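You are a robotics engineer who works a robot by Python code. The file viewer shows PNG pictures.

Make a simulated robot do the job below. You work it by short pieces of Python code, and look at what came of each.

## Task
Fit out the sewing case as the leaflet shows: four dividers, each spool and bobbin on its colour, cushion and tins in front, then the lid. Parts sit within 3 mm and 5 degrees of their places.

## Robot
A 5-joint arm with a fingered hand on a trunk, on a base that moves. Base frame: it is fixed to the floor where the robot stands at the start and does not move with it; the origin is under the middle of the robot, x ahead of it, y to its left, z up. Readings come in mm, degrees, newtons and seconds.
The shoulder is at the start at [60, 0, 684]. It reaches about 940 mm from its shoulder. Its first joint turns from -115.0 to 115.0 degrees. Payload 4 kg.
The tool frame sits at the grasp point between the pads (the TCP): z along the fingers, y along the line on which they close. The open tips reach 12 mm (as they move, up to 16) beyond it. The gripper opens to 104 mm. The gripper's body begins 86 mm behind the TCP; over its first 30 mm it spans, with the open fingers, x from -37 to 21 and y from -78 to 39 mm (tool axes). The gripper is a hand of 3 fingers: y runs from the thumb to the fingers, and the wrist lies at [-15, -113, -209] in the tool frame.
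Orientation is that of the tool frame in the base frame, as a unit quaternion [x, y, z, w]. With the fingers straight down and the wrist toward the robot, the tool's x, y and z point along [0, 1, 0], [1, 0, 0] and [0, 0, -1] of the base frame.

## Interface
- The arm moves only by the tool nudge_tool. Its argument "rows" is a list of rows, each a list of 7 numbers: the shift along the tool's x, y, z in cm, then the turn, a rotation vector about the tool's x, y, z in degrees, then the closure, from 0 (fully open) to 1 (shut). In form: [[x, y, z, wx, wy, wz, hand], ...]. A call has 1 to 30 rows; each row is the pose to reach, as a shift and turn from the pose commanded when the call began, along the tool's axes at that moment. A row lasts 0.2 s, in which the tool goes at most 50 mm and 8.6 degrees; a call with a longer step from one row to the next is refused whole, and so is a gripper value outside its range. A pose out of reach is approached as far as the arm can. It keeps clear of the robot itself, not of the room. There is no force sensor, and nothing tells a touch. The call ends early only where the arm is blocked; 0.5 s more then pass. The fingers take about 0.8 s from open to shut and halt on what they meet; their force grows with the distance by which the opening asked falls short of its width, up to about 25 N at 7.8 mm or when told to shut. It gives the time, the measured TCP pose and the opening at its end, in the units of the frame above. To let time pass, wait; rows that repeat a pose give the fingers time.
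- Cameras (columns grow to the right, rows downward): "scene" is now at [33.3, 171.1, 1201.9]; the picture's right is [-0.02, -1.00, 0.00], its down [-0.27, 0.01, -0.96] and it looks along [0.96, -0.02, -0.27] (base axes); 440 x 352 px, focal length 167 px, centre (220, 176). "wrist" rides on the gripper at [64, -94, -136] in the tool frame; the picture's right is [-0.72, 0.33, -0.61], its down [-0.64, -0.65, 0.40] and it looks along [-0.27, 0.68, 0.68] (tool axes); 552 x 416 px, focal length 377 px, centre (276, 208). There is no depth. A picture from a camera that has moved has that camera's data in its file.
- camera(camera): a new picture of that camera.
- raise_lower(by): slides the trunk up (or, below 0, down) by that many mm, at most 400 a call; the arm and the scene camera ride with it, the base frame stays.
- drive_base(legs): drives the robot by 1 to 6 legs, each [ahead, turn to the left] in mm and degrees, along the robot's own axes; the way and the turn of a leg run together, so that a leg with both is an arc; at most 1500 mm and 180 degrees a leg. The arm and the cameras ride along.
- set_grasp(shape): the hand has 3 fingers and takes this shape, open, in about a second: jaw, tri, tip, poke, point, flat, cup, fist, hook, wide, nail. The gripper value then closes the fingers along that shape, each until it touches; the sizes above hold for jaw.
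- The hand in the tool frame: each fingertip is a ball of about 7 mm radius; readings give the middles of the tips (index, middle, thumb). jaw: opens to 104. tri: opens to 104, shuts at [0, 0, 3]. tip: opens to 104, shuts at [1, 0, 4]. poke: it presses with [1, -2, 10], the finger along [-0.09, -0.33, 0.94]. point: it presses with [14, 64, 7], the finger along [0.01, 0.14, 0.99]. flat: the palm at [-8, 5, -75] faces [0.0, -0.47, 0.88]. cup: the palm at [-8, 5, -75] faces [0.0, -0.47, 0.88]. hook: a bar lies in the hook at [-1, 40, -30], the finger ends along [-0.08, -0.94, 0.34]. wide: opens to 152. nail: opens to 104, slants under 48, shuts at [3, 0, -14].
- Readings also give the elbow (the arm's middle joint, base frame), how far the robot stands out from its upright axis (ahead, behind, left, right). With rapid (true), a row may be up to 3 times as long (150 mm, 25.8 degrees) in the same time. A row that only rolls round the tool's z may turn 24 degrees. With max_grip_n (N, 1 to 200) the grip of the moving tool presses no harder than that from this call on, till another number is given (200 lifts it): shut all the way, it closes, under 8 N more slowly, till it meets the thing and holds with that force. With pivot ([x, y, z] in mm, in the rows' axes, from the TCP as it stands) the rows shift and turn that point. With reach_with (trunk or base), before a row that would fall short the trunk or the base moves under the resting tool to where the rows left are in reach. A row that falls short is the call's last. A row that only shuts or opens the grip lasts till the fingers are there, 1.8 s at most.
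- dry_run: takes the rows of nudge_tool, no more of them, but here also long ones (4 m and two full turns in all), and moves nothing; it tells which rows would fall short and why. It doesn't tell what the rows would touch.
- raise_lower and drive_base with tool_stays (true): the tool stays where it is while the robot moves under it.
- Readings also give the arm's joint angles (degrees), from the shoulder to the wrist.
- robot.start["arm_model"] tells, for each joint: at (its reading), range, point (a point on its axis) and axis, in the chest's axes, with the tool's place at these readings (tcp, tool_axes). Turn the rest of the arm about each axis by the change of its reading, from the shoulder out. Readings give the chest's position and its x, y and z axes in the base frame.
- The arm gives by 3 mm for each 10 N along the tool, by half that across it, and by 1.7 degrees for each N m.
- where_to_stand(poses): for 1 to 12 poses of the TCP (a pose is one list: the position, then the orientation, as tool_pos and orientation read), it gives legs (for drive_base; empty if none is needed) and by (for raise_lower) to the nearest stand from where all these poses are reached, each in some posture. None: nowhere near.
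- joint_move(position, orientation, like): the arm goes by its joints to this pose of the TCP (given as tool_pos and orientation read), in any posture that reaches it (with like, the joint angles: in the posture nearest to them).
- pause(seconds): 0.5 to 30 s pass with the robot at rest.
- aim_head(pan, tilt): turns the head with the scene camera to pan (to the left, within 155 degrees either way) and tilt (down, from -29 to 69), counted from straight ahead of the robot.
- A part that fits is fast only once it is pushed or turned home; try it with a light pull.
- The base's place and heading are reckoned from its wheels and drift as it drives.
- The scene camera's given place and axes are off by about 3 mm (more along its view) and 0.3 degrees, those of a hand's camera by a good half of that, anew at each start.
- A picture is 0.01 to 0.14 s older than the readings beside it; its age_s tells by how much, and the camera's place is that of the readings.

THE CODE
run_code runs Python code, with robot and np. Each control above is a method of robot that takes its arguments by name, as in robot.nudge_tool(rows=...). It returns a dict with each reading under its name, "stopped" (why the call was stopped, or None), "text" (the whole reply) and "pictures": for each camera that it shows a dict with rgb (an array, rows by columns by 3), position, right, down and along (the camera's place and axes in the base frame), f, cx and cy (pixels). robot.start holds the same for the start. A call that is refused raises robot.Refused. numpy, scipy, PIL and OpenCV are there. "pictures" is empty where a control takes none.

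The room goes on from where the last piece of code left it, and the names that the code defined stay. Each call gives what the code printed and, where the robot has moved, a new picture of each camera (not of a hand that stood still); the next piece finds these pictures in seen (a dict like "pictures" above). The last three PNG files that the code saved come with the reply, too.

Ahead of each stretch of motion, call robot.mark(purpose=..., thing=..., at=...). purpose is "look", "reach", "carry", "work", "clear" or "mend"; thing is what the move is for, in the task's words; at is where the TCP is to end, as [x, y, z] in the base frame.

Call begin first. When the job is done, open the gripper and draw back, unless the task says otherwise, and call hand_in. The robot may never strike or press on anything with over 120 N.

Request:
begin()

```text
The code runs in /workdir/runs/start0.
clock: 0.0
tool_pos: [350.0, 30.8, 1349.3]
orientation: [0.62, 0.621, 0.373, 0.3]
width: 103.7
shape: jaw
fingertips: [[6.5, 58.2, 3.0], [-11.3, 59.3, 3.8], [0.3, -59.7, 1.7]]
joint angles: [-2.5, -13.6, 0.0, 35.3, 0.0, 64.1, 5.2]
elbow: [17.2, -4.8, 1023.1]
trunk travel left (down, up): [-197.0, 793.0]
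robot x, y, heading: [1.6, 0.5, 0.0]
stands out: [396.0, 286.0, 326.0, 326.0]
chest position: [0.6, 0.6, 683.1]
chest axes: [[1.0, 0.0, 0.0], [0.0, 1.0, -0.0001], [0.0, 0.0001, 1.0]]
head pan, tilt: [-1.1, 15.7]
at 0 s; pictures: scene, wrist
```

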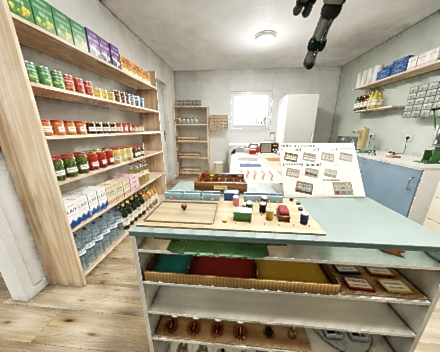

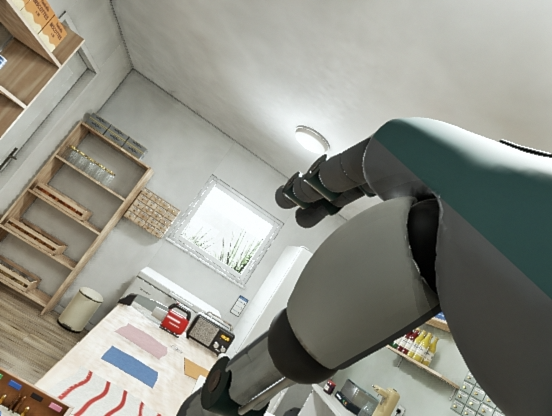

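```python
import json
s=robot.start
for k,v in s.items():
    if k!='pictures': print(k,':',v)
for c,p in s['pictures'].items():
    print(c,{k:v for k,v in p.items() if k!='rgb'})
from PIL import Image
im=Image.fromarray(s['pictures']['scene']['rgb'])
im.crop((120,130,380,260)).resize((1560,780),Image.LANCZOS).save('a.png')
print([m for m in dir(robot) if not m.startswith('_')])
```

```text
stopped : None
text : clock: 0.0
tool_pos: [350.0, 30.8, 1349.3]
orientation: [0.62, 0.621, 0.373, 0.3]
width: 103.7
shape: jaw
fingertips: [[6.5, 58.2, 3.0], [-11.3, 59.3, 3.8], [0.3, -59.7, 1.7]]
joint angles: [-2.5, -13.6, 0.0, 35.3, 0.0, 64.1, 5.2]
elbow: [17.2, -4.8, 1023.1]
trunk travel left (down, up): [-197.0, 793.0]
robot x, y, heading: [1.6, 0.5, 0.0]
stands out: [396.0, 286.0, 326.0, 326.0]
chest position: [0.6, 0.6, 683.1]
chest axes: [[1.0, 0.0, 0.0], [0.0, 1.0, -0.0001], [0.0, 0.0001, 1.0]]
head pan, tilt: [-1.1, 15.7]
clock : 0.0
tool_pos : [350.0, 30.8, 1349.3]
orientation : [0.62, 0.621, 0.373, 0.3]
width : 103.7
shape : jaw
fingertips : [[6.5, 58.2, 3.0], [-11.3, 59.3, 3.8], [0.3, -59.7, 1.7]]
joint angles : [-2.5, -13.6, 0.0, 35.3, 0.0, 64.1, 5.2]
elbow : [17.2, -4.8, 1023.1]
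trunk travel left (down, up) : [-197.0, 793.0]
robot x, y, heading : [1.6, 0.5, 0.0]
stands out : [396.0, 286.0, 326.0, 326.0]
chest position : [0.6, 0.6, 683.1]
chest axes : [[1.0, 0.0, 0.0], [0.0, 1.0, -0.0001], [0.0, 0.0001, 1.0]]
head pan, tilt : [-1.1, 15.7]
arm_model : {'at': [-2.53, -13.57, 0.0, 35.3, 0.0, 64.15, 5.23], 'range': [[-112.0, 112.0], [-18.0, 155.0], [0.0, 0.0], [2.0, 147.0], [0.0, 0.0], [-115.0, 115.0], [-172.0, 172.0]], 'point': [[60.0, 0.0, -99.9], [60.0, -0.1, 0.1], [36.2, -1.1, 99.0], [16.8, -2.0, 338.7], [24.1, -1.7, 458.0], [113.2, 2.2, 682.0], [183.0, 5.3, 687.0]], 'axis': [[0.0, 0.0001, -1.0], [-0.0442, 0.999, 0.0001], [0.0, 0.0, 0.0], [-0.0442, 0.999, 0.0001], [0.0, 0.0, 0.0], [-0.0442, 0.999, 0.0001], [0.9964, 0.0441, 0.0719]], 'slides': [False, False, False, False, False, False, False], 'tcp': [349.4, 31.0, 665.2], 'tool_axes': [[-0.0506, 0.9946, 0.091], [0.5457, -0.0488, 0.8365], [0.8364, 0.0919, -0.5403]]}
scene {'position': array([  33.3,  171.1, 1201.9]), 'right': array([-1.980e-02, -9.998e-01,  1.000e-04]), 'down': array([-0.2701,  0.0053, -0.9628]), 'along': array([ 0.9626, -0.0191, -0.2701]), 'f': 166.8, 'cx': 220.0, 'cy': 176.0, 'age_s': 0.028}
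wrist {'position': array([ 181.1,   85.3, 1350.5]), 'right': array([-0.2989, -0.7875,  0.539 ]), 'down': array([ 0.0137, -0.5683, -0.8227]), 'along': array([ 0.9541, -0.2387,  0.1807]), 'f': 376.8, 'cx': 276.0, 'cy': 208.0, 'age_s': 0.038}
['Refused', 'start']
at 0 s; pictures: a.png
```

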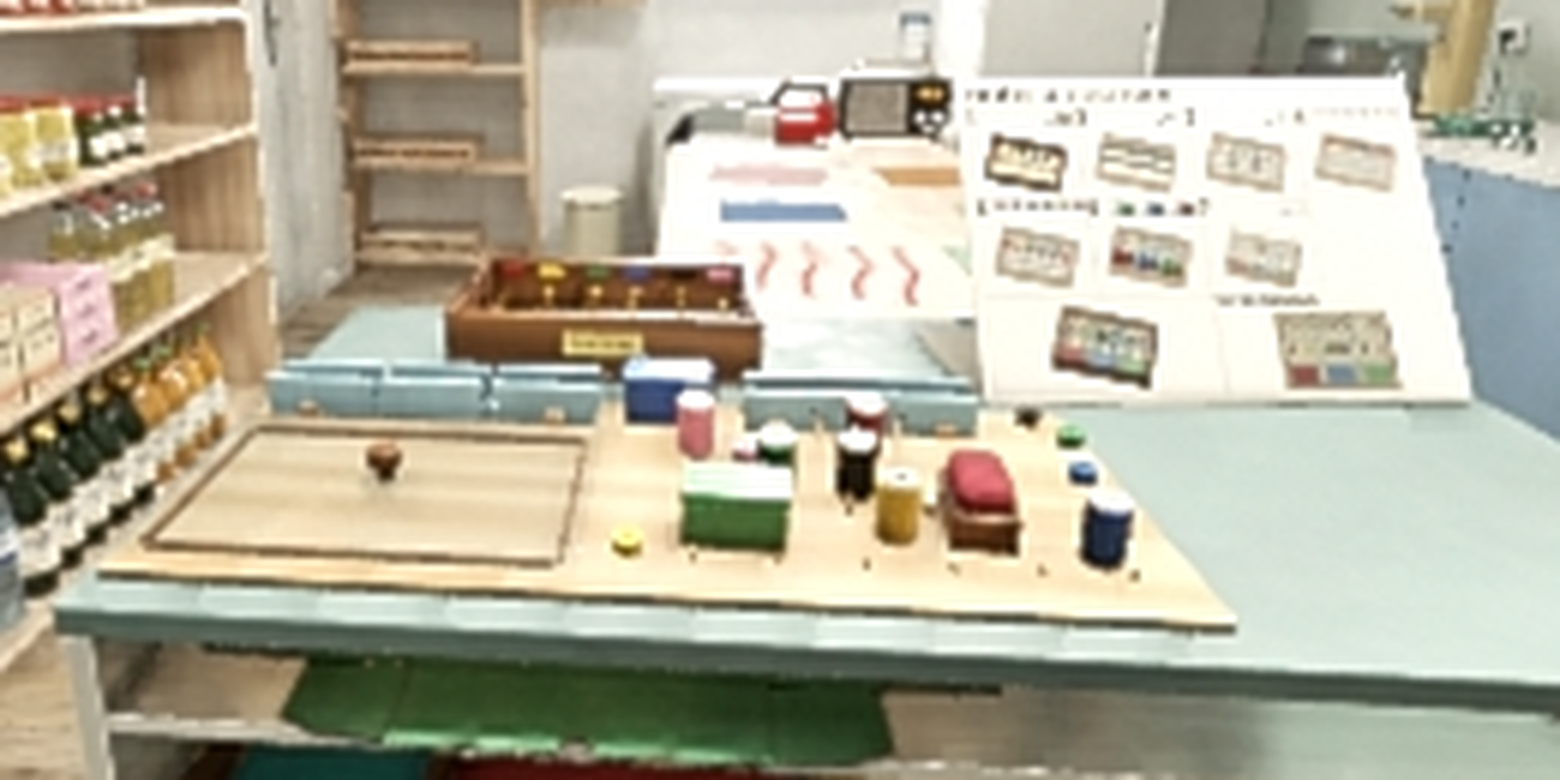

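```python
import cv2, pickle
from scipy.spatial.transform import Rotation as Rot
from scipy.optimize import least_squares
np.set_printoptions(precision=2,suppress=True,linewidth=150)
PICS={}
def snap(cam,name,n=4):
    ps=[robot.camera(camera=cam)['pictures'][cam] for i in range(n)]
    p=dict(ps[-1]); p['rgb']=np.mean([q['rgb'].astype(float) for q in ps],0).round().astype(np.uint8)
    PICS[name]=p; return p
def ray(p,u,v):
    d=np.array(p['along'])+(u-p['cx'])/p['f']*np.array(p['right'])+(v-p['cy'])/p['f']*np.array(p['down'])
    return np.array(p['position'],float),d/np.linalg.norm(d)
def onz(p,u,v,z):
    o,d=ray(p,u,v); return o+d*(z-o[2])/d[2]
def proj(p,X):
    X=np.atleast_2d(X)-np.array(p['position'])
    z=X@np.array(p['along'])
    return np.c_[p['cx']+p['f']*(X@np.array(p['right']))/z,p['cy']+p['f']*(X@np.array(p['down']))/z]
def tri(obs):
    A=np.zeros((3,3));b=np.zeros(3);rs=[]
    for p,u,v in obs:
        o,d=ray(p,u,v);M=np.eye(3)-np.outer(d,d);A+=M;b+=M@o;rs.append((o,M))
    X=np.linalg.solve(A,b)
    return X,[round(float(np.linalg.norm(M@(X-o))),1) for o,M in rs]
from PIL import ImageDraw
def zoom(p,box,k,fn,grid=10):
    im=Image.fromarray(p['rgb']).crop(box).resize(((box[2]-box[0])*k,(box[3]-box[1])*k),Image.BICUBIC)
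    d=ImageDraw.Draw(im)
    if grid:
        for u in range((box[0]//grid+1)*grid,box[2],grid):
            x=(u-box[0])*k; d.line([x,0,x,6],fill=(255,0,255)); d.text((x+2,6),str(u),fill=(255,0,255))
        for v in range((box[1]//grid+1)*grid,box[3],grid):
            y=(v-box[1])*k; d.line([0,y,6,y],fill=(255,0,255)); d.text((8,y-5),str(v),fill=(255,0,255))
    if fn: im.save(fn)
    return im
p0=snap('scene','s0')
robot.mark(purpose='look',thing='sewing case, parts and leaflet',at=[350,31,1649])
r=robot.raise_lower(by=300); print(r['text'])
r=robot.aim_head(pan=-1,tilt=42); print(r['text'])
p1=snap('scene','s1')
zoom(p0,(120,130,380,260),6,'a.png')
zoom(p1,(110,90,370,240),6,'b.png')
```

```text
clock: 4.2
tool_pos: [349.3, 31.8, 1647.9]
orientation: [0.62, 0.621, 0.374, 0.3]
width: 103.7
shape: jaw
fingertips: [[6.5, 58.2, 3.0], [-11.3, 59.3, 3.8], [0.3, -59.7, 1.7]]
joint angles: [-2.6, -13.7, 0.0, 35.6, 0.0, 64.0, 5.2]
elbow: [15.8, -4.9, 1323.9]
trunk travel left (down, up): [-497.0, 493.0]
robot x, y, heading: [1.6, 0.5, 0.0]
stands out: [396.0, 286.0, 326.0, 326.0]
chest position: [0.6, -0.1, 983.5]
chest axes: [[1.0, 0.0, 0.0001], [0.0, 1.0, -0.0001], [-0.0001, 0.0001, 1.0]]
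head pan, tilt: [-1.1, 15.7]
clock: 5.6
tool_pos: [349.6, 31.8, 1648.0]
orientation: [0.62, 0.621, 0.374, 0.3]
width: 103.7
shape: jaw
fingertips: [[6.5, 58.2, 3.0], [-11.3, 59.3, 3.8], [0.3, -59.7, 1.7]]
joint angles: [-2.6, -13.6, 0.0, 35.4, 0.0, 64.0, 5.2]
elbow: [17.7, -2.1, 1324.5]
trunk travel left (down, up): [-497.0, 493.0]
robot x, y, heading: [1.6, 0.5, 0.0]
stands out: [396.0, 286.0, 326.0, 326.0]
chest position: [0.7, -0.1, 983.5]
chest axes: [[1.0, 0.0, 0.0], [0.0, 1.0, -0.0001], [0.0, 0.0001, 1.0]]
head pan, tilt: [-1.1, 41.9]
at 6 s; pictures: scene, wrist, a.png, b.png
```

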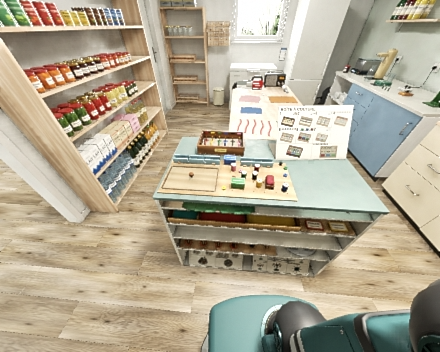

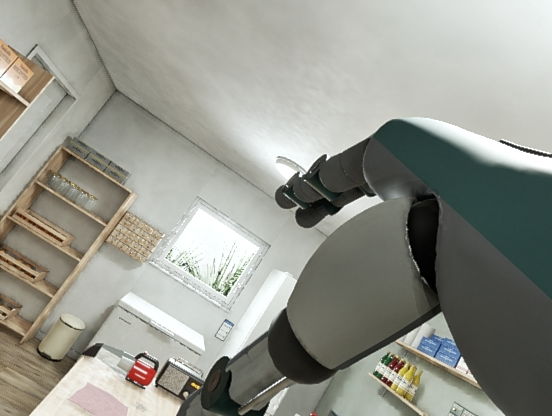

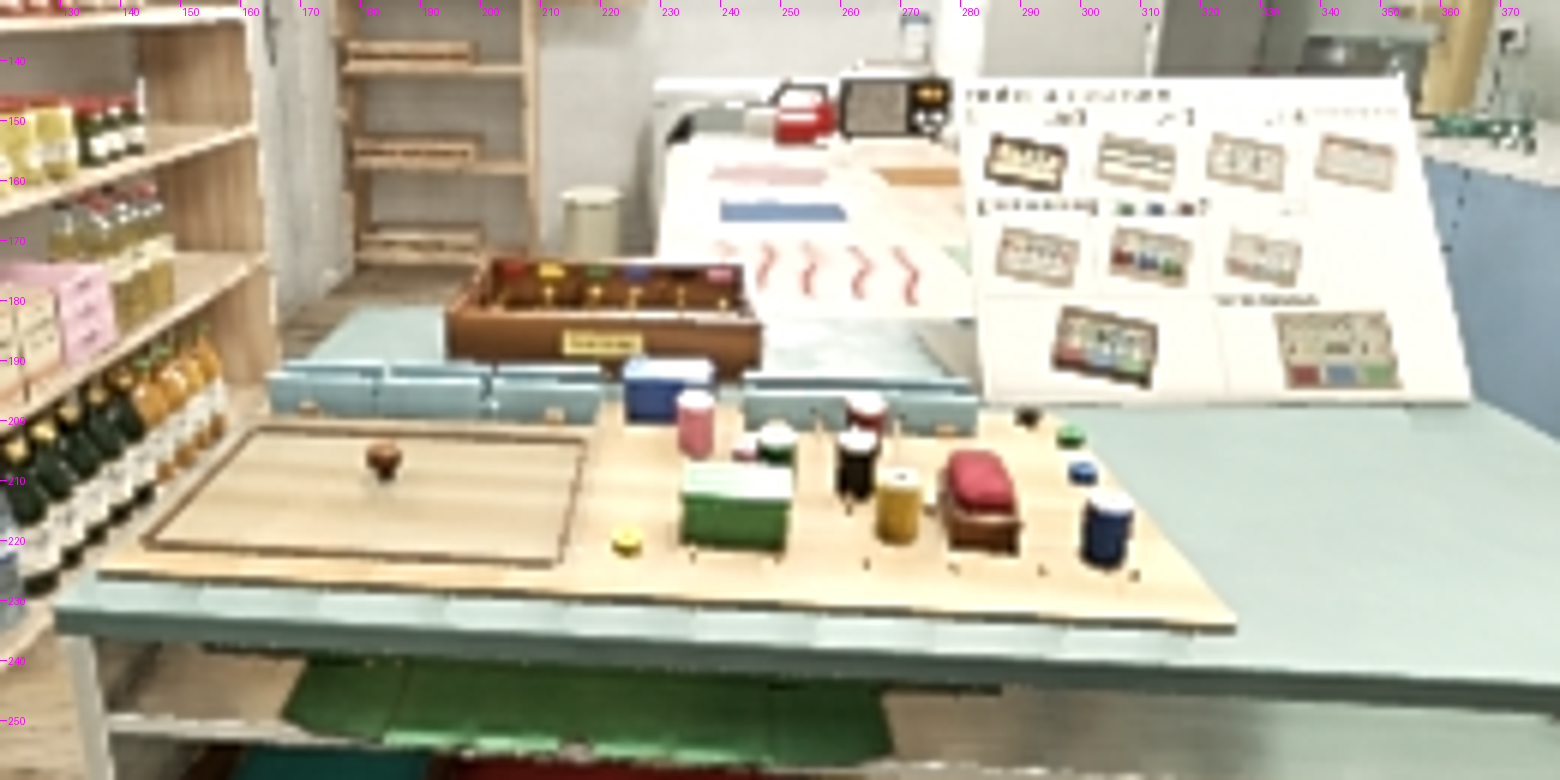

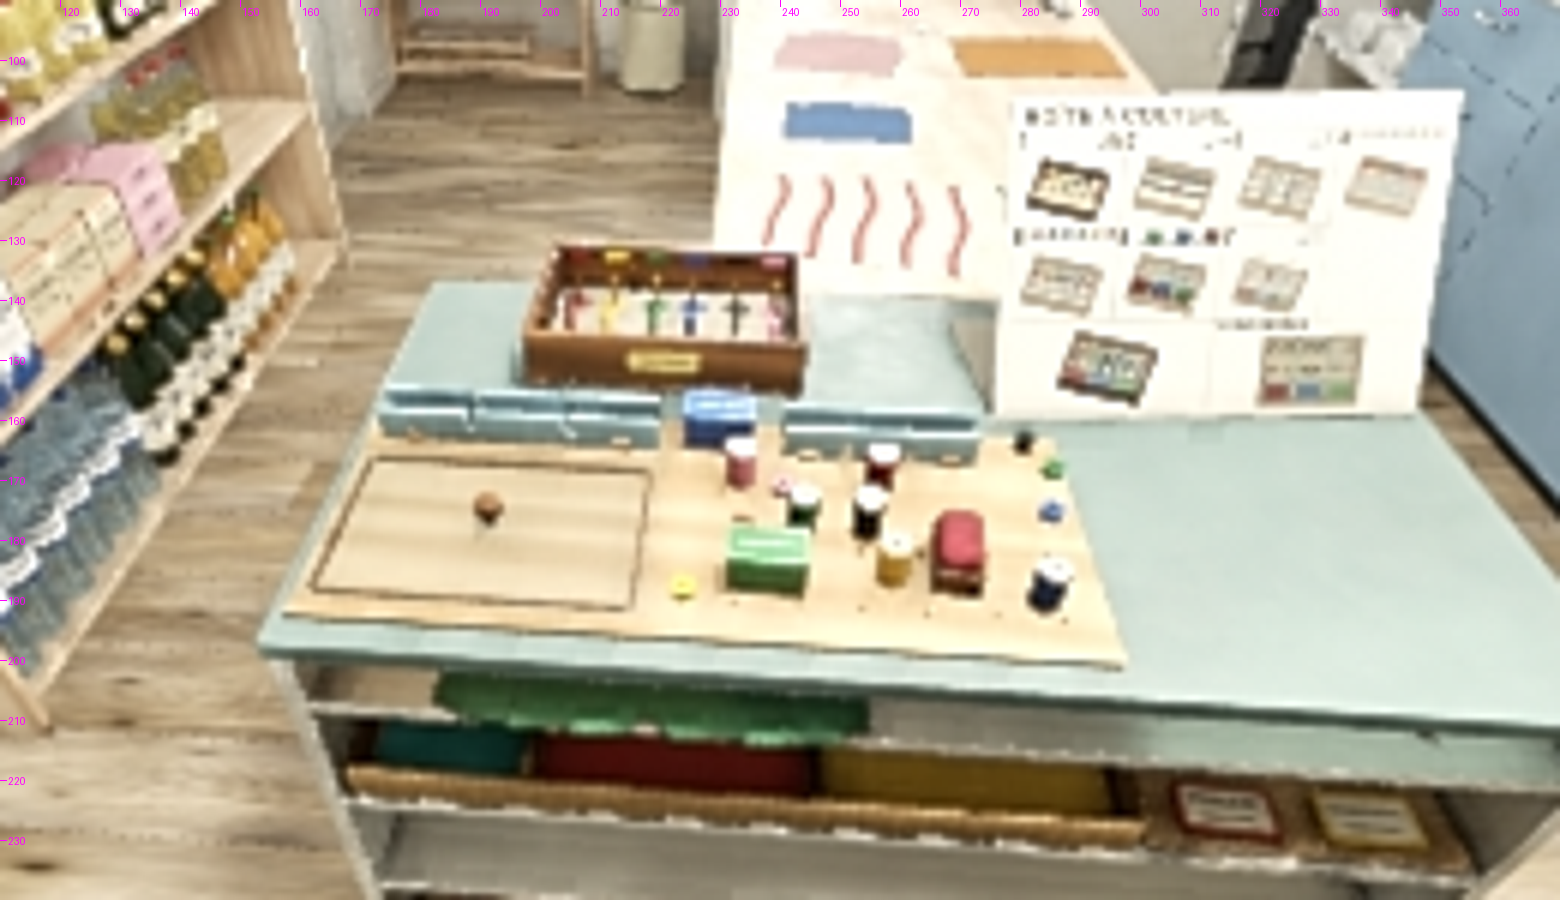

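```python
def A(x,y): return (p0,120+x/6,130+y/6)
def B(x,y): return (p1,110+x/6,90+y/6)
pts={'tray FL':((98,572),(283,612)),'tray FR':((1236,626),(1127,663)),'table FL':((55,607),(258,642)),
'knob':((384,458),(488,505)),'case FL top':((446,314),(524,334)),'case FR top':((761,322),(808,343)),'case BL top':((490,258),(556,245)),'case BR top':((745,263),(800,252)),
'case FR bot':((760,372),(803,392)),'leaf BL':((985,403),(995,415)),'leaf BR':((1472,402),(1420,412)),'leaf TR':((1403,75),(1465,90)),'leaf TL':((958,80),(1010,92)),
'yel bob':((626,538),(683,585)),'blue spool top':((1108,498),(1053,567)),'table BL':((357,308),(432,283)),
'lidFL':((143,546),(311,589)),'lidFR':((562,563),(633,608)),'lidBL':((258,425),(372,457)),'lidBR':((588,437),(651,469)),
'divL1':((270,375),(380,398)),'divL2':((603,378),(660,408)),'divR1':((745,388),(785,418)),'divR2':((978,395),(978,426))}
for k,(a,b) in pts.items(): print(k,*tri([A(*a),B(*b)]))
print({k:v for k,v in p1.items() if k!='rgb'})
```

```text
tray FL [576.98 465.09 864.15] [0.7, 0.7]
tray FR [ 517.03 -198.86  858.5 ] [0.8, 0.8]
table FL [552.21 480.   856.58] [0.4, 0.4]
knob [673.78 308.05 891.32] [1.0, 1.0]
case FL top [894.39 291.89 925.55] [0.8, 0.8]
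case FR top [880.69   8.61 920.54] [1.7, 1.7]
case BL top [1076.79  269.01  929.84] [0.3, 0.3]
case BR top [1059.75   -5.1   927.36] [1.4, 1.4]
case FR bot [843.52  14.82 887.24] [1.4, 1.4]
leaf BL [ 842.88 -184.23  856.85] [0.9, 0.9]
leaf BR [ 846.92 -625.24  852.14] [1.6, 1.6]
leaf TR [ 976.55 -603.83 1129.67] [0.0, 0.0]
leaf TL [ 991.49 -183.43 1124.76] [4.2, 4.2]
yel bob [590.42 142.8  875.53] [1.0, 1.0]
blue spool top [ 569.68 -144.59  911.3 ] [0.0, 0.0]
table BL [1115.97  424.87  862.03] [1.0, 1.0]
lidFL [597.21 445.98 869.56] [0.4, 0.4]
lidFR [569.93 182.96 871.05] [0.5, 0.5]
lidBL [757.83 424.25 879.33] [1.0, 1.0]
lidBR [739.99 166.12 875.23] [0.2, 0.2]
divL1 [832.42 432.07 892.51] [2.7, 2.7]
divL2 [802.57 154.9  898.98] [1.5, 1.5]
divR1 [791.62  37.77 893.65] [0.0, 0.0]
divR2 [ 774.91 -144.74  893.37] [2.2, 2.2]
{'position': array([  23.6,  171.4, 1460.6]), 'right': array([-0.02, -1.  ,  0.  ]), 'down': array([-0.67,  0.01, -0.74]), 'along': array([ 0.74, -0.01, -0.67]), 'f': 166.8, 'cx': 220.0, 'cy': 176.0, 'age_s': 0.047}
at 6 s; pictures: none, as the robot has not moved
```

```python
AM=robot.start['arm_model']
JI=[0,1,3,5,6]
Q0=np.array(AM['at'])[JI]; PT=np.array(AM['point'])[JI]; AX=np.array(AM['axis'])[JI]; AX=AX/np.linalg.norm(AX,axis=1)[:,None]
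RNG=np.array(AM['range'])[JI]
R0=Rot.from_matrix(np.array(AM['tool_axes']).T).as_matrix(); P0=np.array(AM['tcp'])
ST={}
def upd(r):
    global ST
    ST=r; return r
def chest(r=None):
    r=r or ST
    return np.array(r['chest position'],float),Rot.from_matrix(np.array(r['chest axes']).T).as_matrix()
def fk(q,ch=None):
    c,C=ch or chest()
    R=R0.copy();P=P0.copy()
    for i in range(4,-1,-1):
        M=Rot.from_rotvec(AX[i]*np.radians(q[i]-Q0[i])).as_matrix()
        P=PT[i]+M@(P-PT[i]);R=M@R
    return c+C@P,C@R
def joints_pts(q,ch=None):
    c,C=ch or chest(); out=[]
    for j in range(5):
        P=PT[j].copy()
        for i in range(j-1,-1,-1):
            M=Rot.from_rotvec(AX[i]*np.radians(q[i]-Q0[i])).as_matrix(); P=PT[i]+M@(P-PT[i])
        out.append(c+C@P)
    return np.array(out)
def qnow(r=None): return np.array((r or ST)['joint angles'])[JI]
def pose(r=None):
    r=r or ST
    return np.array(r['tool_pos'],float),Rot.from_quat(r['orientation']).as_matrix()
def ikpr(P,pitch,roll,ch=None,q0=None):
    # TCP position, total pitch (143 = fingers down at roll 0), roll
    def full(x): return np.array([x[0],x[1],x[2],pitch-x[1]-x[2],roll])
    c,C=ch or chest(); d=C.T@(np.array(P)-c)-[60,0,0]
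    x0=[-np.degrees(np.arctan2(d[1],d[0])),30,70] if q0 is None else q0[:3]
    s=least_squares(lambda x:fk(full(x),ch)[0]-P,x0,bounds=([-180,-90,0.5],[180,180,175]))
    q=full(s.x); return q,np.linalg.norm(s.fun)
def inrange(q,m=1): return bool(np.all(q>=RNG[:,0]+m)&np.all(q<=RNG[:,1]-m))
upd(r)
print(fk(qnow())[0],pose()[0],np.degrees(Rot.from_matrix(fk(qnow())[1].T@pose()[1]).as_rotvec()))
ROLLAX=R0.T@AX[4]; print('roll axis in tool',ROLLAX)
# hand camera in the tool frame
w=robot.start['pictures']['wrist']; Ps,Rs=pose(robot.start)
CP=Rs.T@(w['position']-Ps); CR=Rs.T@np.array([w['right'],w['down'],w['along']]).T
print(CP,CR.T)
def camat(P,R):
    M=R@CR
    return dict(position=P+R@CP,right=M[:,0],down=M[:,1],along=M[:,2],f=376.8,cx=276.,cy=208.)
leaf=np.array([[843,-184,857],[847,-625,855],[980,-610,1128],[985,-184,1126]])
for P,pi,ro in [([640,-400,1050],125,0),([660,-430,1050],130,0),([680,-430,1020],125,0),([660,-440,1030],125,-20),([660,-440,1030],125,20),([660,-440,1030],130,35)]:
    q,e=ikpr(np.array(P,float),pi,ro); c=camat(*fk(q)); print(P,pi,ro,q,round(e,1),c['position'],proj(c,leaf).round().tolist())
# room on the floor
for n,uv in {'shelf near':(117,211),'shelf far':(167,133),'table foot L':(181,265),'table foot R':(314,277),'post':(77,222),'post2':(90,212)}.items(): print(n,onz(p1,*uv,0))
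print(onz(p1,388,212,856),onz(p1,153,197,856))
```

```text
[ 350.33   31.31 1648.88] [ 349.6   31.8 1648. ] [ 0.07 -0.01  0.06]
roll axis in tool [0.  0.6 0.8]
[  62.83  -93.95 -136.84] [[-0.72  0.32 -0.61]
 [-0.64 -0.65  0.4 ]
 [-0.27  0.68  0.68]]
[640, -400, 1050] 125 0 [35.85 25.46 80.24 19.3   0.  ] 0.0 [ 570.09 -271.98 1151.1 ] [[-344.0, 102.0], [232.0, 236.0], [333.0, 28.0], [-185.0, -513.0]]
[660, -430, 1050] 130 0 [36.83 34.59 63.58 31.83  0.  ] 0.0 [ 599.74 -306.38 1162.19] [[-441.0, 94.0], [231.0, 225.0], [343.0, -5.0], [-399.0, -775.0]]
[680, -430, 1020] 125 0 [35.92 35.74 68.87 20.39  0.  ] 0.0 [ 610.24 -301.89 1121.1 ] [[-537.0, 80.0], [238.0, 244.0], [353.0, 9.0], [-367.0, -847.0]]
[660, -440, 1030] 125 -20 [ 36.44  33.69  70.19  21.12 -20.  ] 0.0 [ 580.54 -304.82 1113.13] [[-403.0, -177.0], [215.0, 241.0], [390.0, 65.0], [73.0, -716.0]]
[660, -440, 1030] 125 20 [38.31 32.71 73.16 19.14 20.  ] 0.0 [ 601.21 -321.52 1148.34] [[-604.0, 358.0], [219.0, 221.0], [240.0, -54.0], [-1250.0, -861.0]]
[660, -440, 1030] 130 35 [38.8  34.23 69.25 26.52 35.  ] 0.0 [ 611.66 -340.49 1168.78] [[-463.0, 511.0], [220.0, 193.0], [162.0, -110.0], [-2258.0, -680.0]]
shelf near [1113.49 1244.43    0.  ]
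shelf far [2848.84 1090.96    0.  ]
table foot L [560.48 481.6    0.  ]
table foot R [ 452.19 -572.85    0.  ]
post [ 986.24 1586.41    0.  ]
post2 [1106.   1523.91    0.  ]
[ 446.85 -571.59  856.  ] [552.95 479.93 856.  ]
at 6 s; pictures: none, as the robot has not moved
```

```python
MASK=np.zeros((416,552),np.uint8)
cv2.fillPoly(MASK,[np.array([(272,190),(300,165),(365,135),(390,114),(552,140),(552,416),(185,416),(205,355),(285,305),(305,255),(330,230),(295,230)])],1)
DT=cv2.distanceTransform(1-MASK,cv2.DIST_L2,3)
def free(uv,m=4):
    u,v=uv[:,0],uv[:,1]
    ok=(u>m)&(u<552-m)&(v>m)&(v<416-m)
    ui=np.clip(u,0,551).astype(int);vi=np.clip(v,0,415).astype(int)
    return ok&(DT[vi,ui]>m)
gs=np.array([(1-b)*((1-a)*leaf[0]+a*leaf[1])+b*((1-a)*leaf[3]+a*leaf[2]) for a in np.linspace(0.02,.98,6) for b in np.linspace(0.02,.98,5)])
rng=np.random.default_rng(0)
ch=chest()
def score(q):
    if not inrange(q,3): return -1e9
    P,R=fk(q,ch); c=camat(P,R)
    if P[2]<1020: return -1e9
    if np.min((gs-c['position'])@c['along'])<50: return -1e9
    uv=proj(c,gs); k=proj(c,leaf)
    return cv2.contourArea(k.astype(np.float32))**.5-60*(~free(uv)).sum() if free(uv).sum()>10 else -1e5
best=[]
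for i in range(4000):
    q=np.array([rng.uniform(0,55),rng.uniform(-15,60),rng.uniform(30,120),0,rng.uniform(-60,60)]); q[3]=rng.uniform(105,150)-q[1]-q[2]
    best.append((score(q),q))
best.sort(key=lambda t:-t[0])
out=[]
for s0,q in best[:5]:
    for i in range(600):
        q2=q+rng.normal(0,1.5,5); s2=score(q2)
        if s2>s0: s0,q=s2,q2
    c=camat(*fk(q)); print(round(s0),q,fk(q)[0],c['position'],proj(c,leaf).round().tolist()); out.append((s0,q))
```

```text
733 [36.68 52.36 37.63 22.8  20.49] [ 760.18 -488.   1081.94] [ 680.15 -358.21 1172.76] [[-1971.0, 1335.0], [207.0, 376.0], [221.0, 84.0], [-2510.0, -878.0]]
901 [36.54 53.91 39.26 22.7   2.51] [ 752.84 -492.22 1037.2 ] [ 673.65 -355.82 1118.59] [[-2736.0, 380.0], [185.0, 332.0], [297.0, 48.0], [-1766.0, -2042.0]]
286 [ 22.3    5.34 101.21   2.11 -66.5 ] [ 636.86 -264.86 1150.91] [ 487.35 -169.24 1152.14] [[8.0, -5.0], [7.0, 357.0], [228.0, 342.0], [301.0, 77.0]]
252 [29.29 -0.23 92.65 33.46 21.3 ] [ 568.05 -253.86 1185.33] [ 493.35 -147.88 1306.51] [[-4.0, 278.0], [274.0, 246.0], [298.0, 85.0], [-5.0, 5.0]]
212 [30.21 21.1  32.78 83.51  1.4 ] [ 548.46 -265.61 1329.01] [ 488.59 -158.28 1457.04] [[-1.0, 202.0], [240.0, 247.0], [308.0, 125.0], [63.0, 1.0]]
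at 6 s; pictures: none, as the robot has not moved
```

```python
CMD={'P':None,'R':None,'hand':0.0}
def resync():
    CMD['P'],CMD['R']=pose()
resync()
def curstate():
    q=qnow(); return np.r_[CMD['P'],q[1]+q[2]+q[3],q[4],CMD['hand']]
def densify(x0,wps):
    # wps: (P,pitch,roll,hand,v,round)
    X=[np.array(x0,float)]; V=[]; RR=[0]
    for w in wps:
        X.append(np.r_[w[0],w[1],w[2],w[3]].astype(float)); V.append(w[4]); RR.append(w[5] if len(w)>5 else 0)
    RR[-1]=0
    def ln(a,b): return max(np.linalg.norm(b[:3]-a[:3]),5.5*np.hypot(b[3]-a[3],b[4]-a[4]),1e-3)
    pts=[X[0]];vs=[V[0]]
    cur=X[0]
    for i in range(1,len(X)):
        L=ln(X[i-1],X[i])
        if RR[i]>0:
            L2=ln(X[i],X[i+1]); a=X[i]+(X[i-1]-X[i])*min(RR[i]/L,.5); b=X[i]+(X[i+1]-X[i])*min(RR[i]/L2,.5)
        else: a=b=X[i]
        n=max(2,int(ln(cur,a)/1.5))
        for t in np.linspace(0,1,n+1)[1:]: pts.append(cur+(a-cur)*t); vs.append(V[i-1])
        if RR[i]>0:
            n=max(3,int((ln(a,X[i])+ln(X[i],b))/1.5))
            for t in np.linspace(0,1,n+1)[1:]: pts.append((1-t)**2*a+2*t*(1-t)*X[i]+t*t*b); vs.append(V[i-1]*(1-t)+V[i]*t)
        cur=b
    pts=np.array(pts); ds=np.array([ln(pts[i],pts[i+1]) for i in range(len(pts)-1)])
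    v=np.array(vs,float); acc=12.
    v[0]=min(v[0],8); v[-1]=min(v[-1],5)
    for i in range(1,len(v)): v[i]=min(v[i],np.sqrt(v[i-1]**2+2*acc*ds[i-1]))
    for i in range(len(v)-2,-1,-1): v[i]=min(v[i],np.sqrt(v[i+1]**2+2*acc*ds[i]))
    t=np.r_[0,np.cumsum(ds/((v[1:]+v[:-1])/2))]
    n=max(1,int(np.ceil(t[-1]))); tt=np.linspace(0,t[-1],n+1)[1:]
    return np.array([np.interp(tt,t,pts[:,k]) for k in range(6)]).T
def mkrows(poses):
    rows=[]
    for P,R,h in poses:
        rows.append([*(CMD['R'].T@(P-CMD['P'])/10),*np.degrees(Rot.from_matrix(CMD['R'].T@R).as_rotvec()),float(np.clip(h,0,1))])
    return [[float(a) for a in r] for r in rows]
def plan(wps):
    xs=densify(curstate(),wps); q=qnow(); poses=[]; qs=[]
    for x in xs:
        q,e=ikpr(x[:3],x[3],x[4],q0=q)
        if e>0.5 or not inrange(q,0.5): raise Exception(f'unreachable {x} {q} {e}')
        poses.append((x[:3],fk(q)[1],x[5])); qs.append(q)
    return poses,np.array(qs)
def send(poses,**kw):
    for i in range(0,len(poses),30):
        part=poses[i:i+30]
        r=upd(robot.nudge_tool(rows=mkrows(part),**kw))
        CMD['P'],CMD['R'],CMD['hand']=part[-1][0].copy(),part[-1][1].copy(),part[-1][2]
        if r['stopped']:
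            print('STOPPED',r['text']); resync(); return r
    return r
def rep():
    P,R=pose()
    print('t',ST['clock'],'P',P,'err',P-CMD['P'],'rot err',np.degrees(Rot.from_matrix(R@CMD['R'].T).as_rotvec()),'w',ST['width'],'q',qnow(),'chest',ST['chest position'],'base',ST['robot x, y, heading'])
def go(wps,dry=False,**kw):
    poses,qs=plan(wps)
    if dry:
        print(len(poses),'rows; q end',qs[-1]); print(robot.dry_run(rows=mkrows(poses[:30]))['text']); return
    r=send(poses,**kw); rep(); return r
q=np.array([28,-0.2,92.65,33.46,21.3]); P,R=fk(q); print(P,proj(camat(P,R),leaf))
wp=[(P,q[1:4].sum(),q[4],0,42)]
go(wp,dry=True)
robot.mark(purpose='look',thing='leaflet',at=[float(a) for a in P])
r=go(wp); print(r['text'])
w1=snap('wrist','w1')
def rect(p,c4,W,H,fn=None):
    uv=proj(p,np.array(c4,float)).astype(np.float32)-0.5
    Hm=cv2.getPerspectiveTransform(np.float32([[0,H],[W,H],[W,0],[0,0]]),uv)
    im=cv2.warpPerspective(p['rgb'],Hm,(W,H),flags=cv2.INTER_CUBIC|cv2.WARP_INVERSE_MAP)
    if fn: Image.fromarray(im).save(fn)
    return im
m=leaf.mean(0); rect(w1,m+(leaf-m)*1.15,1500,1050,'a.png');
```

```text
[ 573.73 -242.4  1185.01] [[ 13.83 278.95]
 [284.15 250.  ]
 [310.96  91.02]
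 [ 19.75  12.61]]
Traceback (most recent call last):
  File "code6", line 66, in <module>
    go(wp,dry=True)
    ~~^^^^^^^^^^^^^
  File "code6", line 60, in go
    poses,qs=plan(wps)
             ~~~~^^^^^
  File "code6", line 45, in plan
    if e>0.5 or not inrange(q,0.5): raise Exception(f'unreachable {x} {q} {e}')
                                    ^^^^^^^^^^^^^^^^^^^^^^^^^^^^^^^^^^^^^^^^^^^
Exception: unreachable [ 364.1    14.06 1618.05   88.4     6.24    0.  ] [  0.89 -18.68  47.85  59.23   6.24] 1.139086659085919e-13
at 6 s; pictures: none, as the robot has not moved
```

```python
q=np.array([29,-0.2,92.65,33.46,21.3]); P,R=fk(q)
robot.mark(purpose='look',thing='leaflet',at=[float(a) for a in P])
r=upd(robot.joint_move(position=[float(a) for a in P],orientation=[float(a) for a in Rot.from_matrix(R).as_quat()])); print(r['text'])
CMD['P'],CMD['R']=P,R; rep()
w1=snap('wrist','w1')
def rect(p,c4,W,H,fn=None):
    uv=proj(p,np.array(c4,float)).astype(np.float32)-0.5
    Hm=cv2.getPerspectiveTransform(np.float32([[0,H],[W,H],[W,0],[0,0]]),uv)
    im=cv2.warpPerspective(p['rgb'],Hm,(W,H),flags=cv2.INTER_CUBIC|cv2.WARP_INVERSE_MAP)
    if fn: Image.fromarray(im).save(fn)
    return im
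m=leaf.mean(0); rect(w1,m+(leaf-m)*1.15,1500,1050,'a.png');
```

```text
clock: 7.8
tool_pos: [568.9, -251.6, 1184.8]
orientation: [0.902, 0.383, 0.189, 0.062]
width: 103.7
shape: jaw
fingertips: [[6.5, 58.2, 3.0], [-11.3, 59.3, 3.8], [0.3, -59.7, 1.7]]
joint angles: [28.9, -0.2, 0.0, 92.8, 0.0, 33.1, 21.2]
elbow: [91.8, -18.0, 1324.0]
trunk travel left (down, up): [-497.0, 493.0]
robot x, y, heading: [1.6, 0.5, 0.0]
stands out: [626.0, 286.0, 326.0, 326.0]
chest position: [0.8, -0.2, 983.5]
chest axes: [[1.0, 0.0, -0.0001], [0.0, 1.0, 0.0001], [0.0001, -0.0001, 1.0]]
head pan, tilt: [-1.1, 42.0]
t 7.8 P [ 568.9 -251.6 1184.8] err [-0.52 -0.28 -0.21] rot err [-0.3  -0.28  0.12] w 103.7 q [28.9 -0.2 92.8 33.1 21.2] chest [0.8, -0.2, 983.5] base [1.6, 0.5, 0.0]
at 8 s; pictures: scene, wrist, a.png
```

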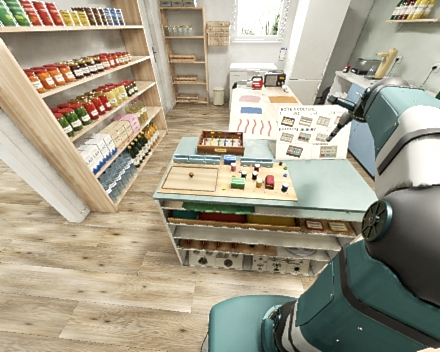

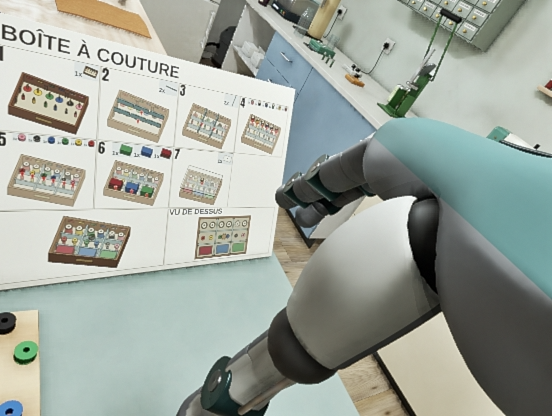

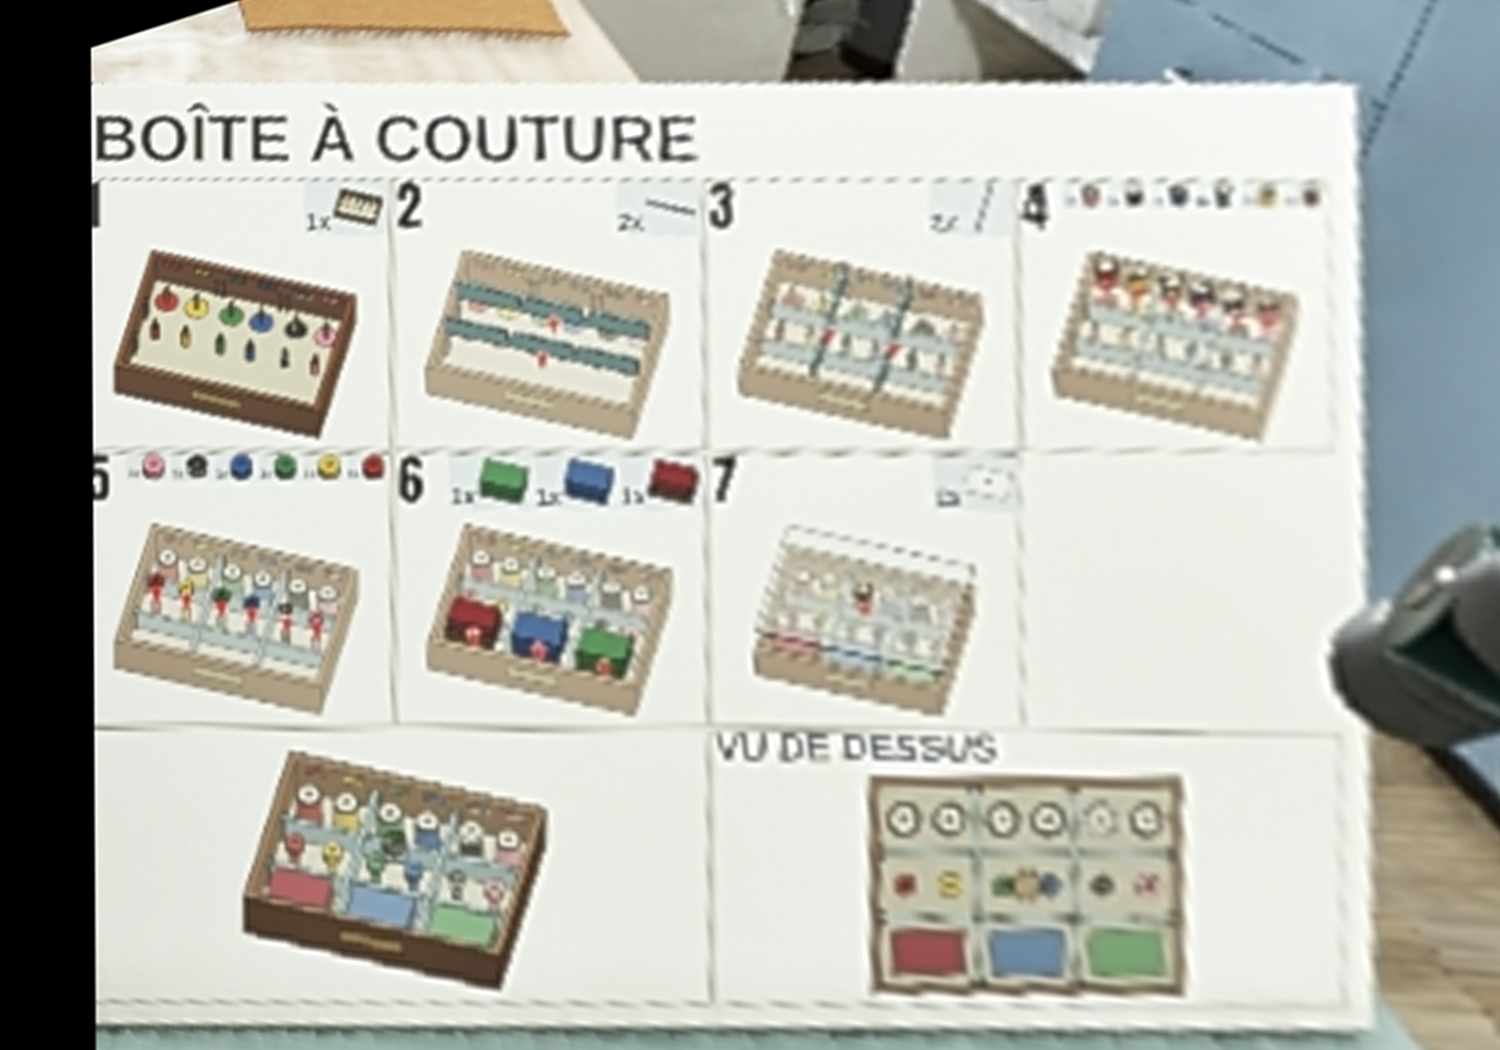

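```python
robot.mark(purpose='look',thing='room between base and table',at=[float(a) for a in CMD['P']])
r=upd(robot.aim_head(pan=-1,tilt=66))
p2=snap('scene','s2')
print({k:v for k,v in p2.items() if k!='rgb'})
zoom(p2,(60,40,400,352),4,'a.png',20)
def qd(az):  # fingers down, arm heading az
    return Rot.from_euler('z',az,degrees=True)*Rot.from_matrix(np.array([[0,1,0],[1,0,0],[0,0,-1.]]).T)
for P,az in [([1060,140,900],-5),([1100,140,900],-5),([1000,140,900],-90),([1000,140,900],-60)]:
    print(P,az,robot.where_to_stand(poses=[[*P,*[float(a) for a in qd(az).as_quat()]]])['text'])
```

```text
{'position': array([  -0.6,  171.8, 1430.1]), 'right': array([-0.02, -1.  ,  0.  ]), 'down': array([-0.91,  0.02, -0.41]), 'along': array([ 0.41, -0.01, -0.91]), 'f': 166.8, 'cx': 220.0, 'cy': 176.0, 'age_s': 0.041}
[1060, 140, 900] -5 legs: None
by: None
[1100, 140, 900] -5 legs: None
by: None
[1000, 140, 900] -90 legs: None
by: None
[1000, 140, 900] -60 legs: None
by: None
at 9 s; pictures: scene, wrist, a.png
```

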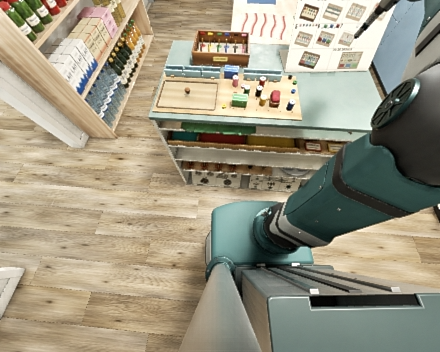

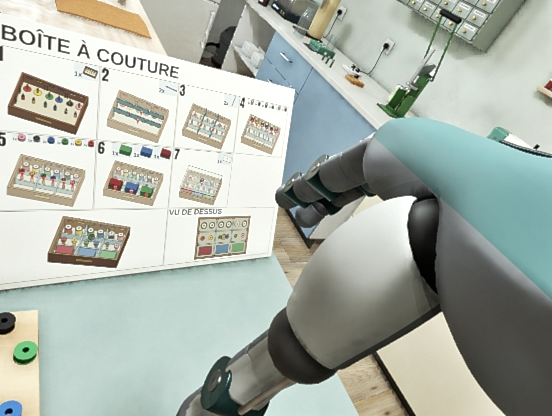

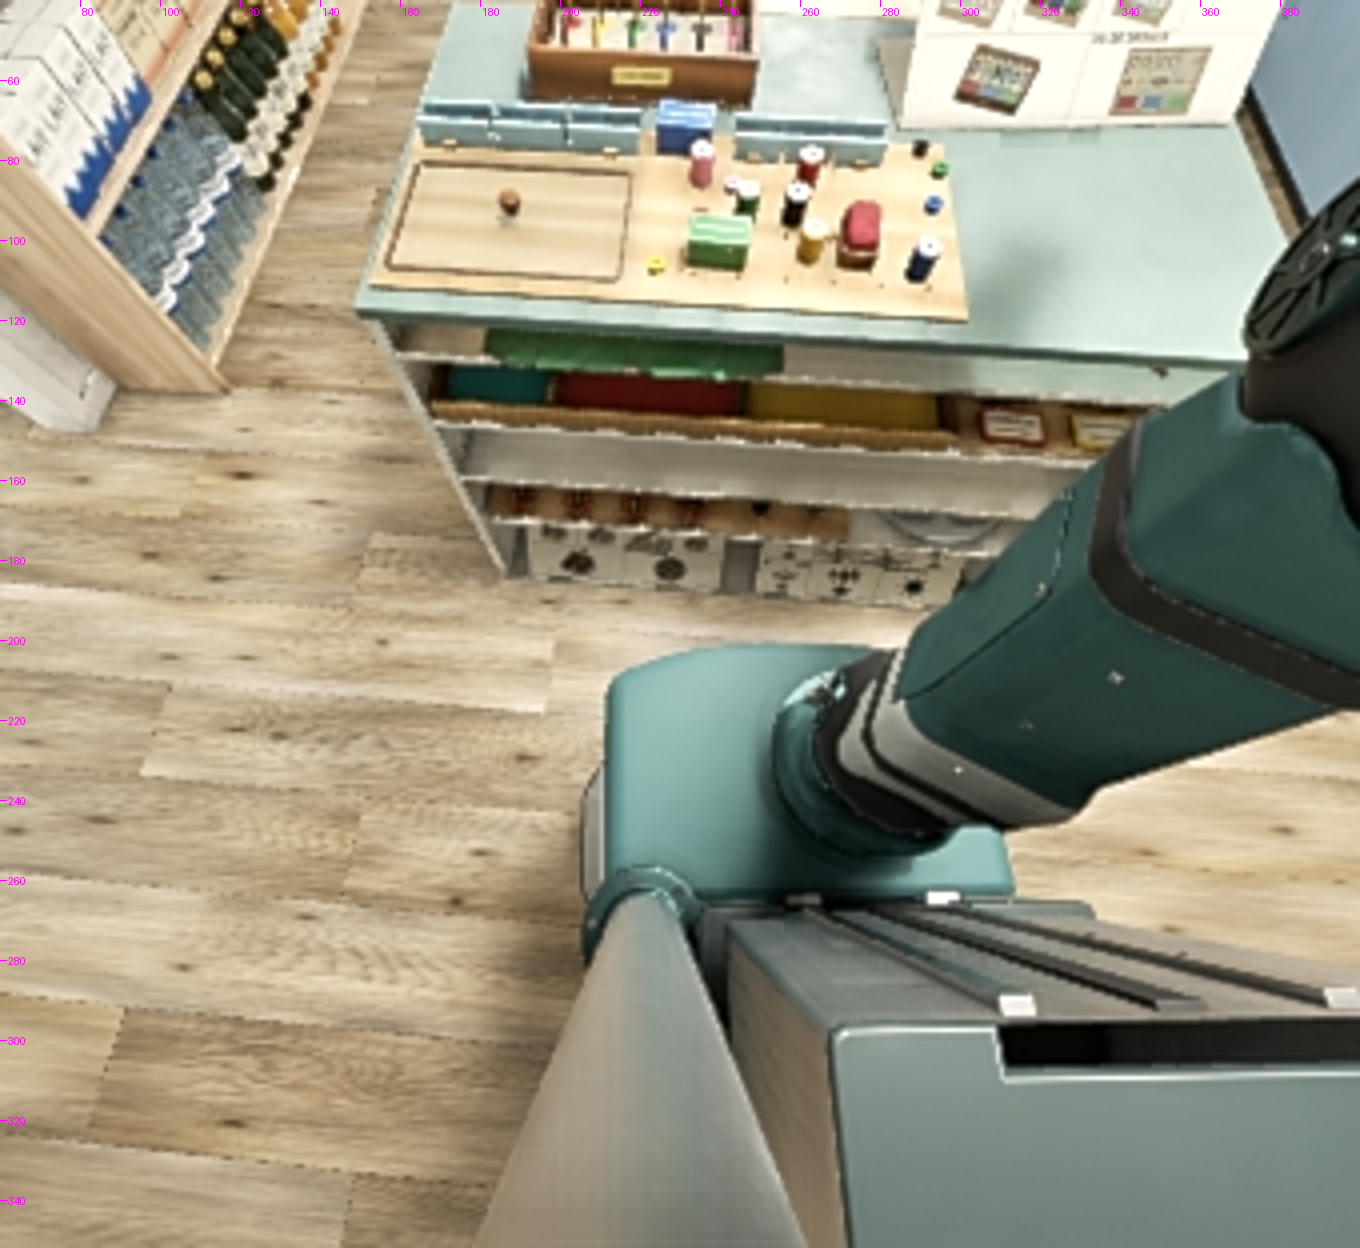

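```python
for z in [200,250,300,350,400]:
    print(z,[onz(p2,u,v,z)[:2].round().tolist() for u,v in [(211.5,260),(313.5,261),(260,201),(240,201.5),(225,205),(214,210),(212,215),(211,235),(205.5,248)]])
print(onz(p2,186,184.5,0),onz(p2,265,189.5,0),onz(p2,149,116,856),onz(p2,370,129,856))
for P,az in [([900,140,900],0),([950,140,900],0),([1000,140,900],0),([1030,140,900],0),([980,140,900],-90),([980,300,900],-90)]:
    print(P,az,robot.where_to_stand(poses=[[*P,*[float(a) for a in qd(az).as_quat()]]])['text'])
```

```text
200 [[-58.0, 229.0], [-77.0, -442.0], [334.0, -137.0], [333.0, 14.0], [309.0, 128.0], [272.0, 211.0], [236.0, 226.0], [98.0, 233.0], [15.0, 270.0]]
250 [[-56.0, 227.0], [-74.0, -417.0], [321.0, -125.0], [320.0, 21.0], [296.0, 130.0], [261.0, 209.0], [226.0, 224.0], [94.0, 230.0], [15.0, 266.0]]
300 [[-53.0, 224.0], [-71.0, -392.0], [307.0, -112.0], [306.0, 27.0], [283.0, 132.0], [250.0, 208.0], [217.0, 221.0], [90.0, 228.0], [14.0, 262.0]]
350 [[-51.0, 222.0], [-68.0, -367.0], [293.0, -100.0], [293.0, 33.0], [271.0, 134.0], [239.0, 206.0], [207.0, 219.0], [86.0, 225.0], [13.0, 258.0]]
400 [[-49.0, 220.0], [-64.0, -342.0], [280.0, -87.0], [279.0, 40.0], [258.0, 135.0], [228.0, 205.0], [198.0, 217.0], [82.0, 223.0], [13.0, 254.0]]
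[556.68 473.19   0.  ] [ 494.46 -245.44    0.  ] [555.68 479.74 856.  ] [ 464.27 -483.43  856.  ]
[900, 140, 900] 0 legs: [[0.0, 45.0], [212.1, 0.0], [0.0, -60.0]]
by: 100.0
[950, 140, 900] 0 legs: [[0.0, 45.0], [212.1, 0.0], [0.0, -60.0]]
by: 100.0
[1000, 140, 900] 0 legs: None
by: None
[1030, 140, 900] 0 legs: None
by: None
[980, 140, 900] -90 legs: [[0.0, 42.5], [1220.9, 0.0], [0.0, -57.5]]
by: 100.0
[980, 300, 900] -90 legs: [[0.0, 42.5], [1220.9, 0.0], [0.0, -42.5]]
by: 0.0
at 9 s; pictures: scene, wrist
```

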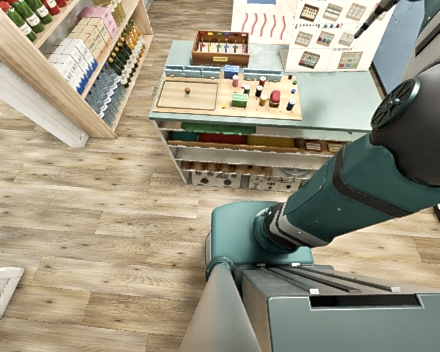

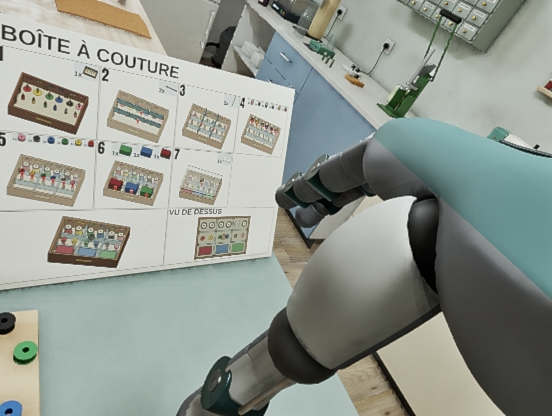

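```python
TO=np.array([554.,480.]); TA=-5.5
def toT(p):
    c,s=np.cos(np.radians(TA)),np.sin(np.radians(TA)); d=np.array(p[:2])-TO
    return np.array([c*d[0]+s*d[1],-s*d[0]+c*d[1]])
def fromT(t):
    c,s=np.cos(np.radians(TA)),np.sin(np.radians(TA))
    return TO+np.array([c*t[0]-s*t[1],s*t[0]+c*t[1]])
def runlegs(b,legs):
    x,y,h=b
    for a,t in legs:
        if abs(t)<1e-6: x+=a*np.cos(np.radians(h)); y+=a*np.sin(np.radians(h))
        else:
            Rr=a/np.radians(t); x+=Rr*(np.sin(np.radians(h+t))-np.sin(np.radians(h))); y+=-Rr*(np.cos(np.radians(h+t))-np.cos(np.radians(h)))
        h+=t
    return np.array([x,y,h])
for y in [440,290,140,-10,-160,-310,-460]:
  for x in [900,940,970,990]:
    a=robot.where_to_stand(poses=[[x,y,900,*[float(a) for a in qd(0).as_quat()]]])
    if a['legs'] is None: print(x,y,None); continue
    b=runlegs([1.6,.5,0],a['legs']); print(x,y,b.round(),toT(b).round(),a['by'])
```

```text
900 440 [227. 450. -15.] [-323.  -61.] 0.0
940 440 [227. 450. -15.] [-323.  -61.] 0.0
970 440 [227. 450. -15.] [-323.  -61.] 100.0
990 440 [227. 450. -15.] [-323.  -61.] 100.0
900 290 [227. 300. -15.] [-309. -210.] 0.0
940 290 [227. 300. -15.] [-309. -210.] 0.0
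970 290 [227. 300. -15.] [-309. -210.] 100.0
990 290 [227. 300. -15.] [-309. -210.] 100.0
900 140 [152. 150. -15.] [-369. -367.] 100.0
940 140 [152. 150. -15.] [-369. -367.] 100.0
970 140 [152. 150. -15.] [-369. -367.] 100.0
990 140 None
900 -10 [152.   0. -15.] [-355. -516.] 100.0
940 -10 [152.   0. -15.] [-355. -516.] 100.0
970 -10 [152.   0. -15.] [-355. -516.] 100.0
990 -10 None
900 -160 [ 152. -149.  -15.] [-340. -665.] 100.0
940 -160 [ 152. -149.  -15.] [-340. -665.] 100.0
970 -160 [ 152. -149.  -15.] [-340. -665.] 100.0
990 -160 None
900 -310 [ 152. -299.  -15.] [-326. -814.] 100.0
940 -310 [ 152. -299.  -15.] [-326. -814.] 100.0
970 -310 [ 152. -299.  -15.] [-326. -814.] 100.0
990 -310 None
900 -460 [ 151. -450.  -15.] [-312. -964.] 100.0
940 -460 [ 151. -450.  -15.] [-312. -964.] 100.0
970 -460 None
990 -460 None
at 9 s; pictures: scene, wrist
```

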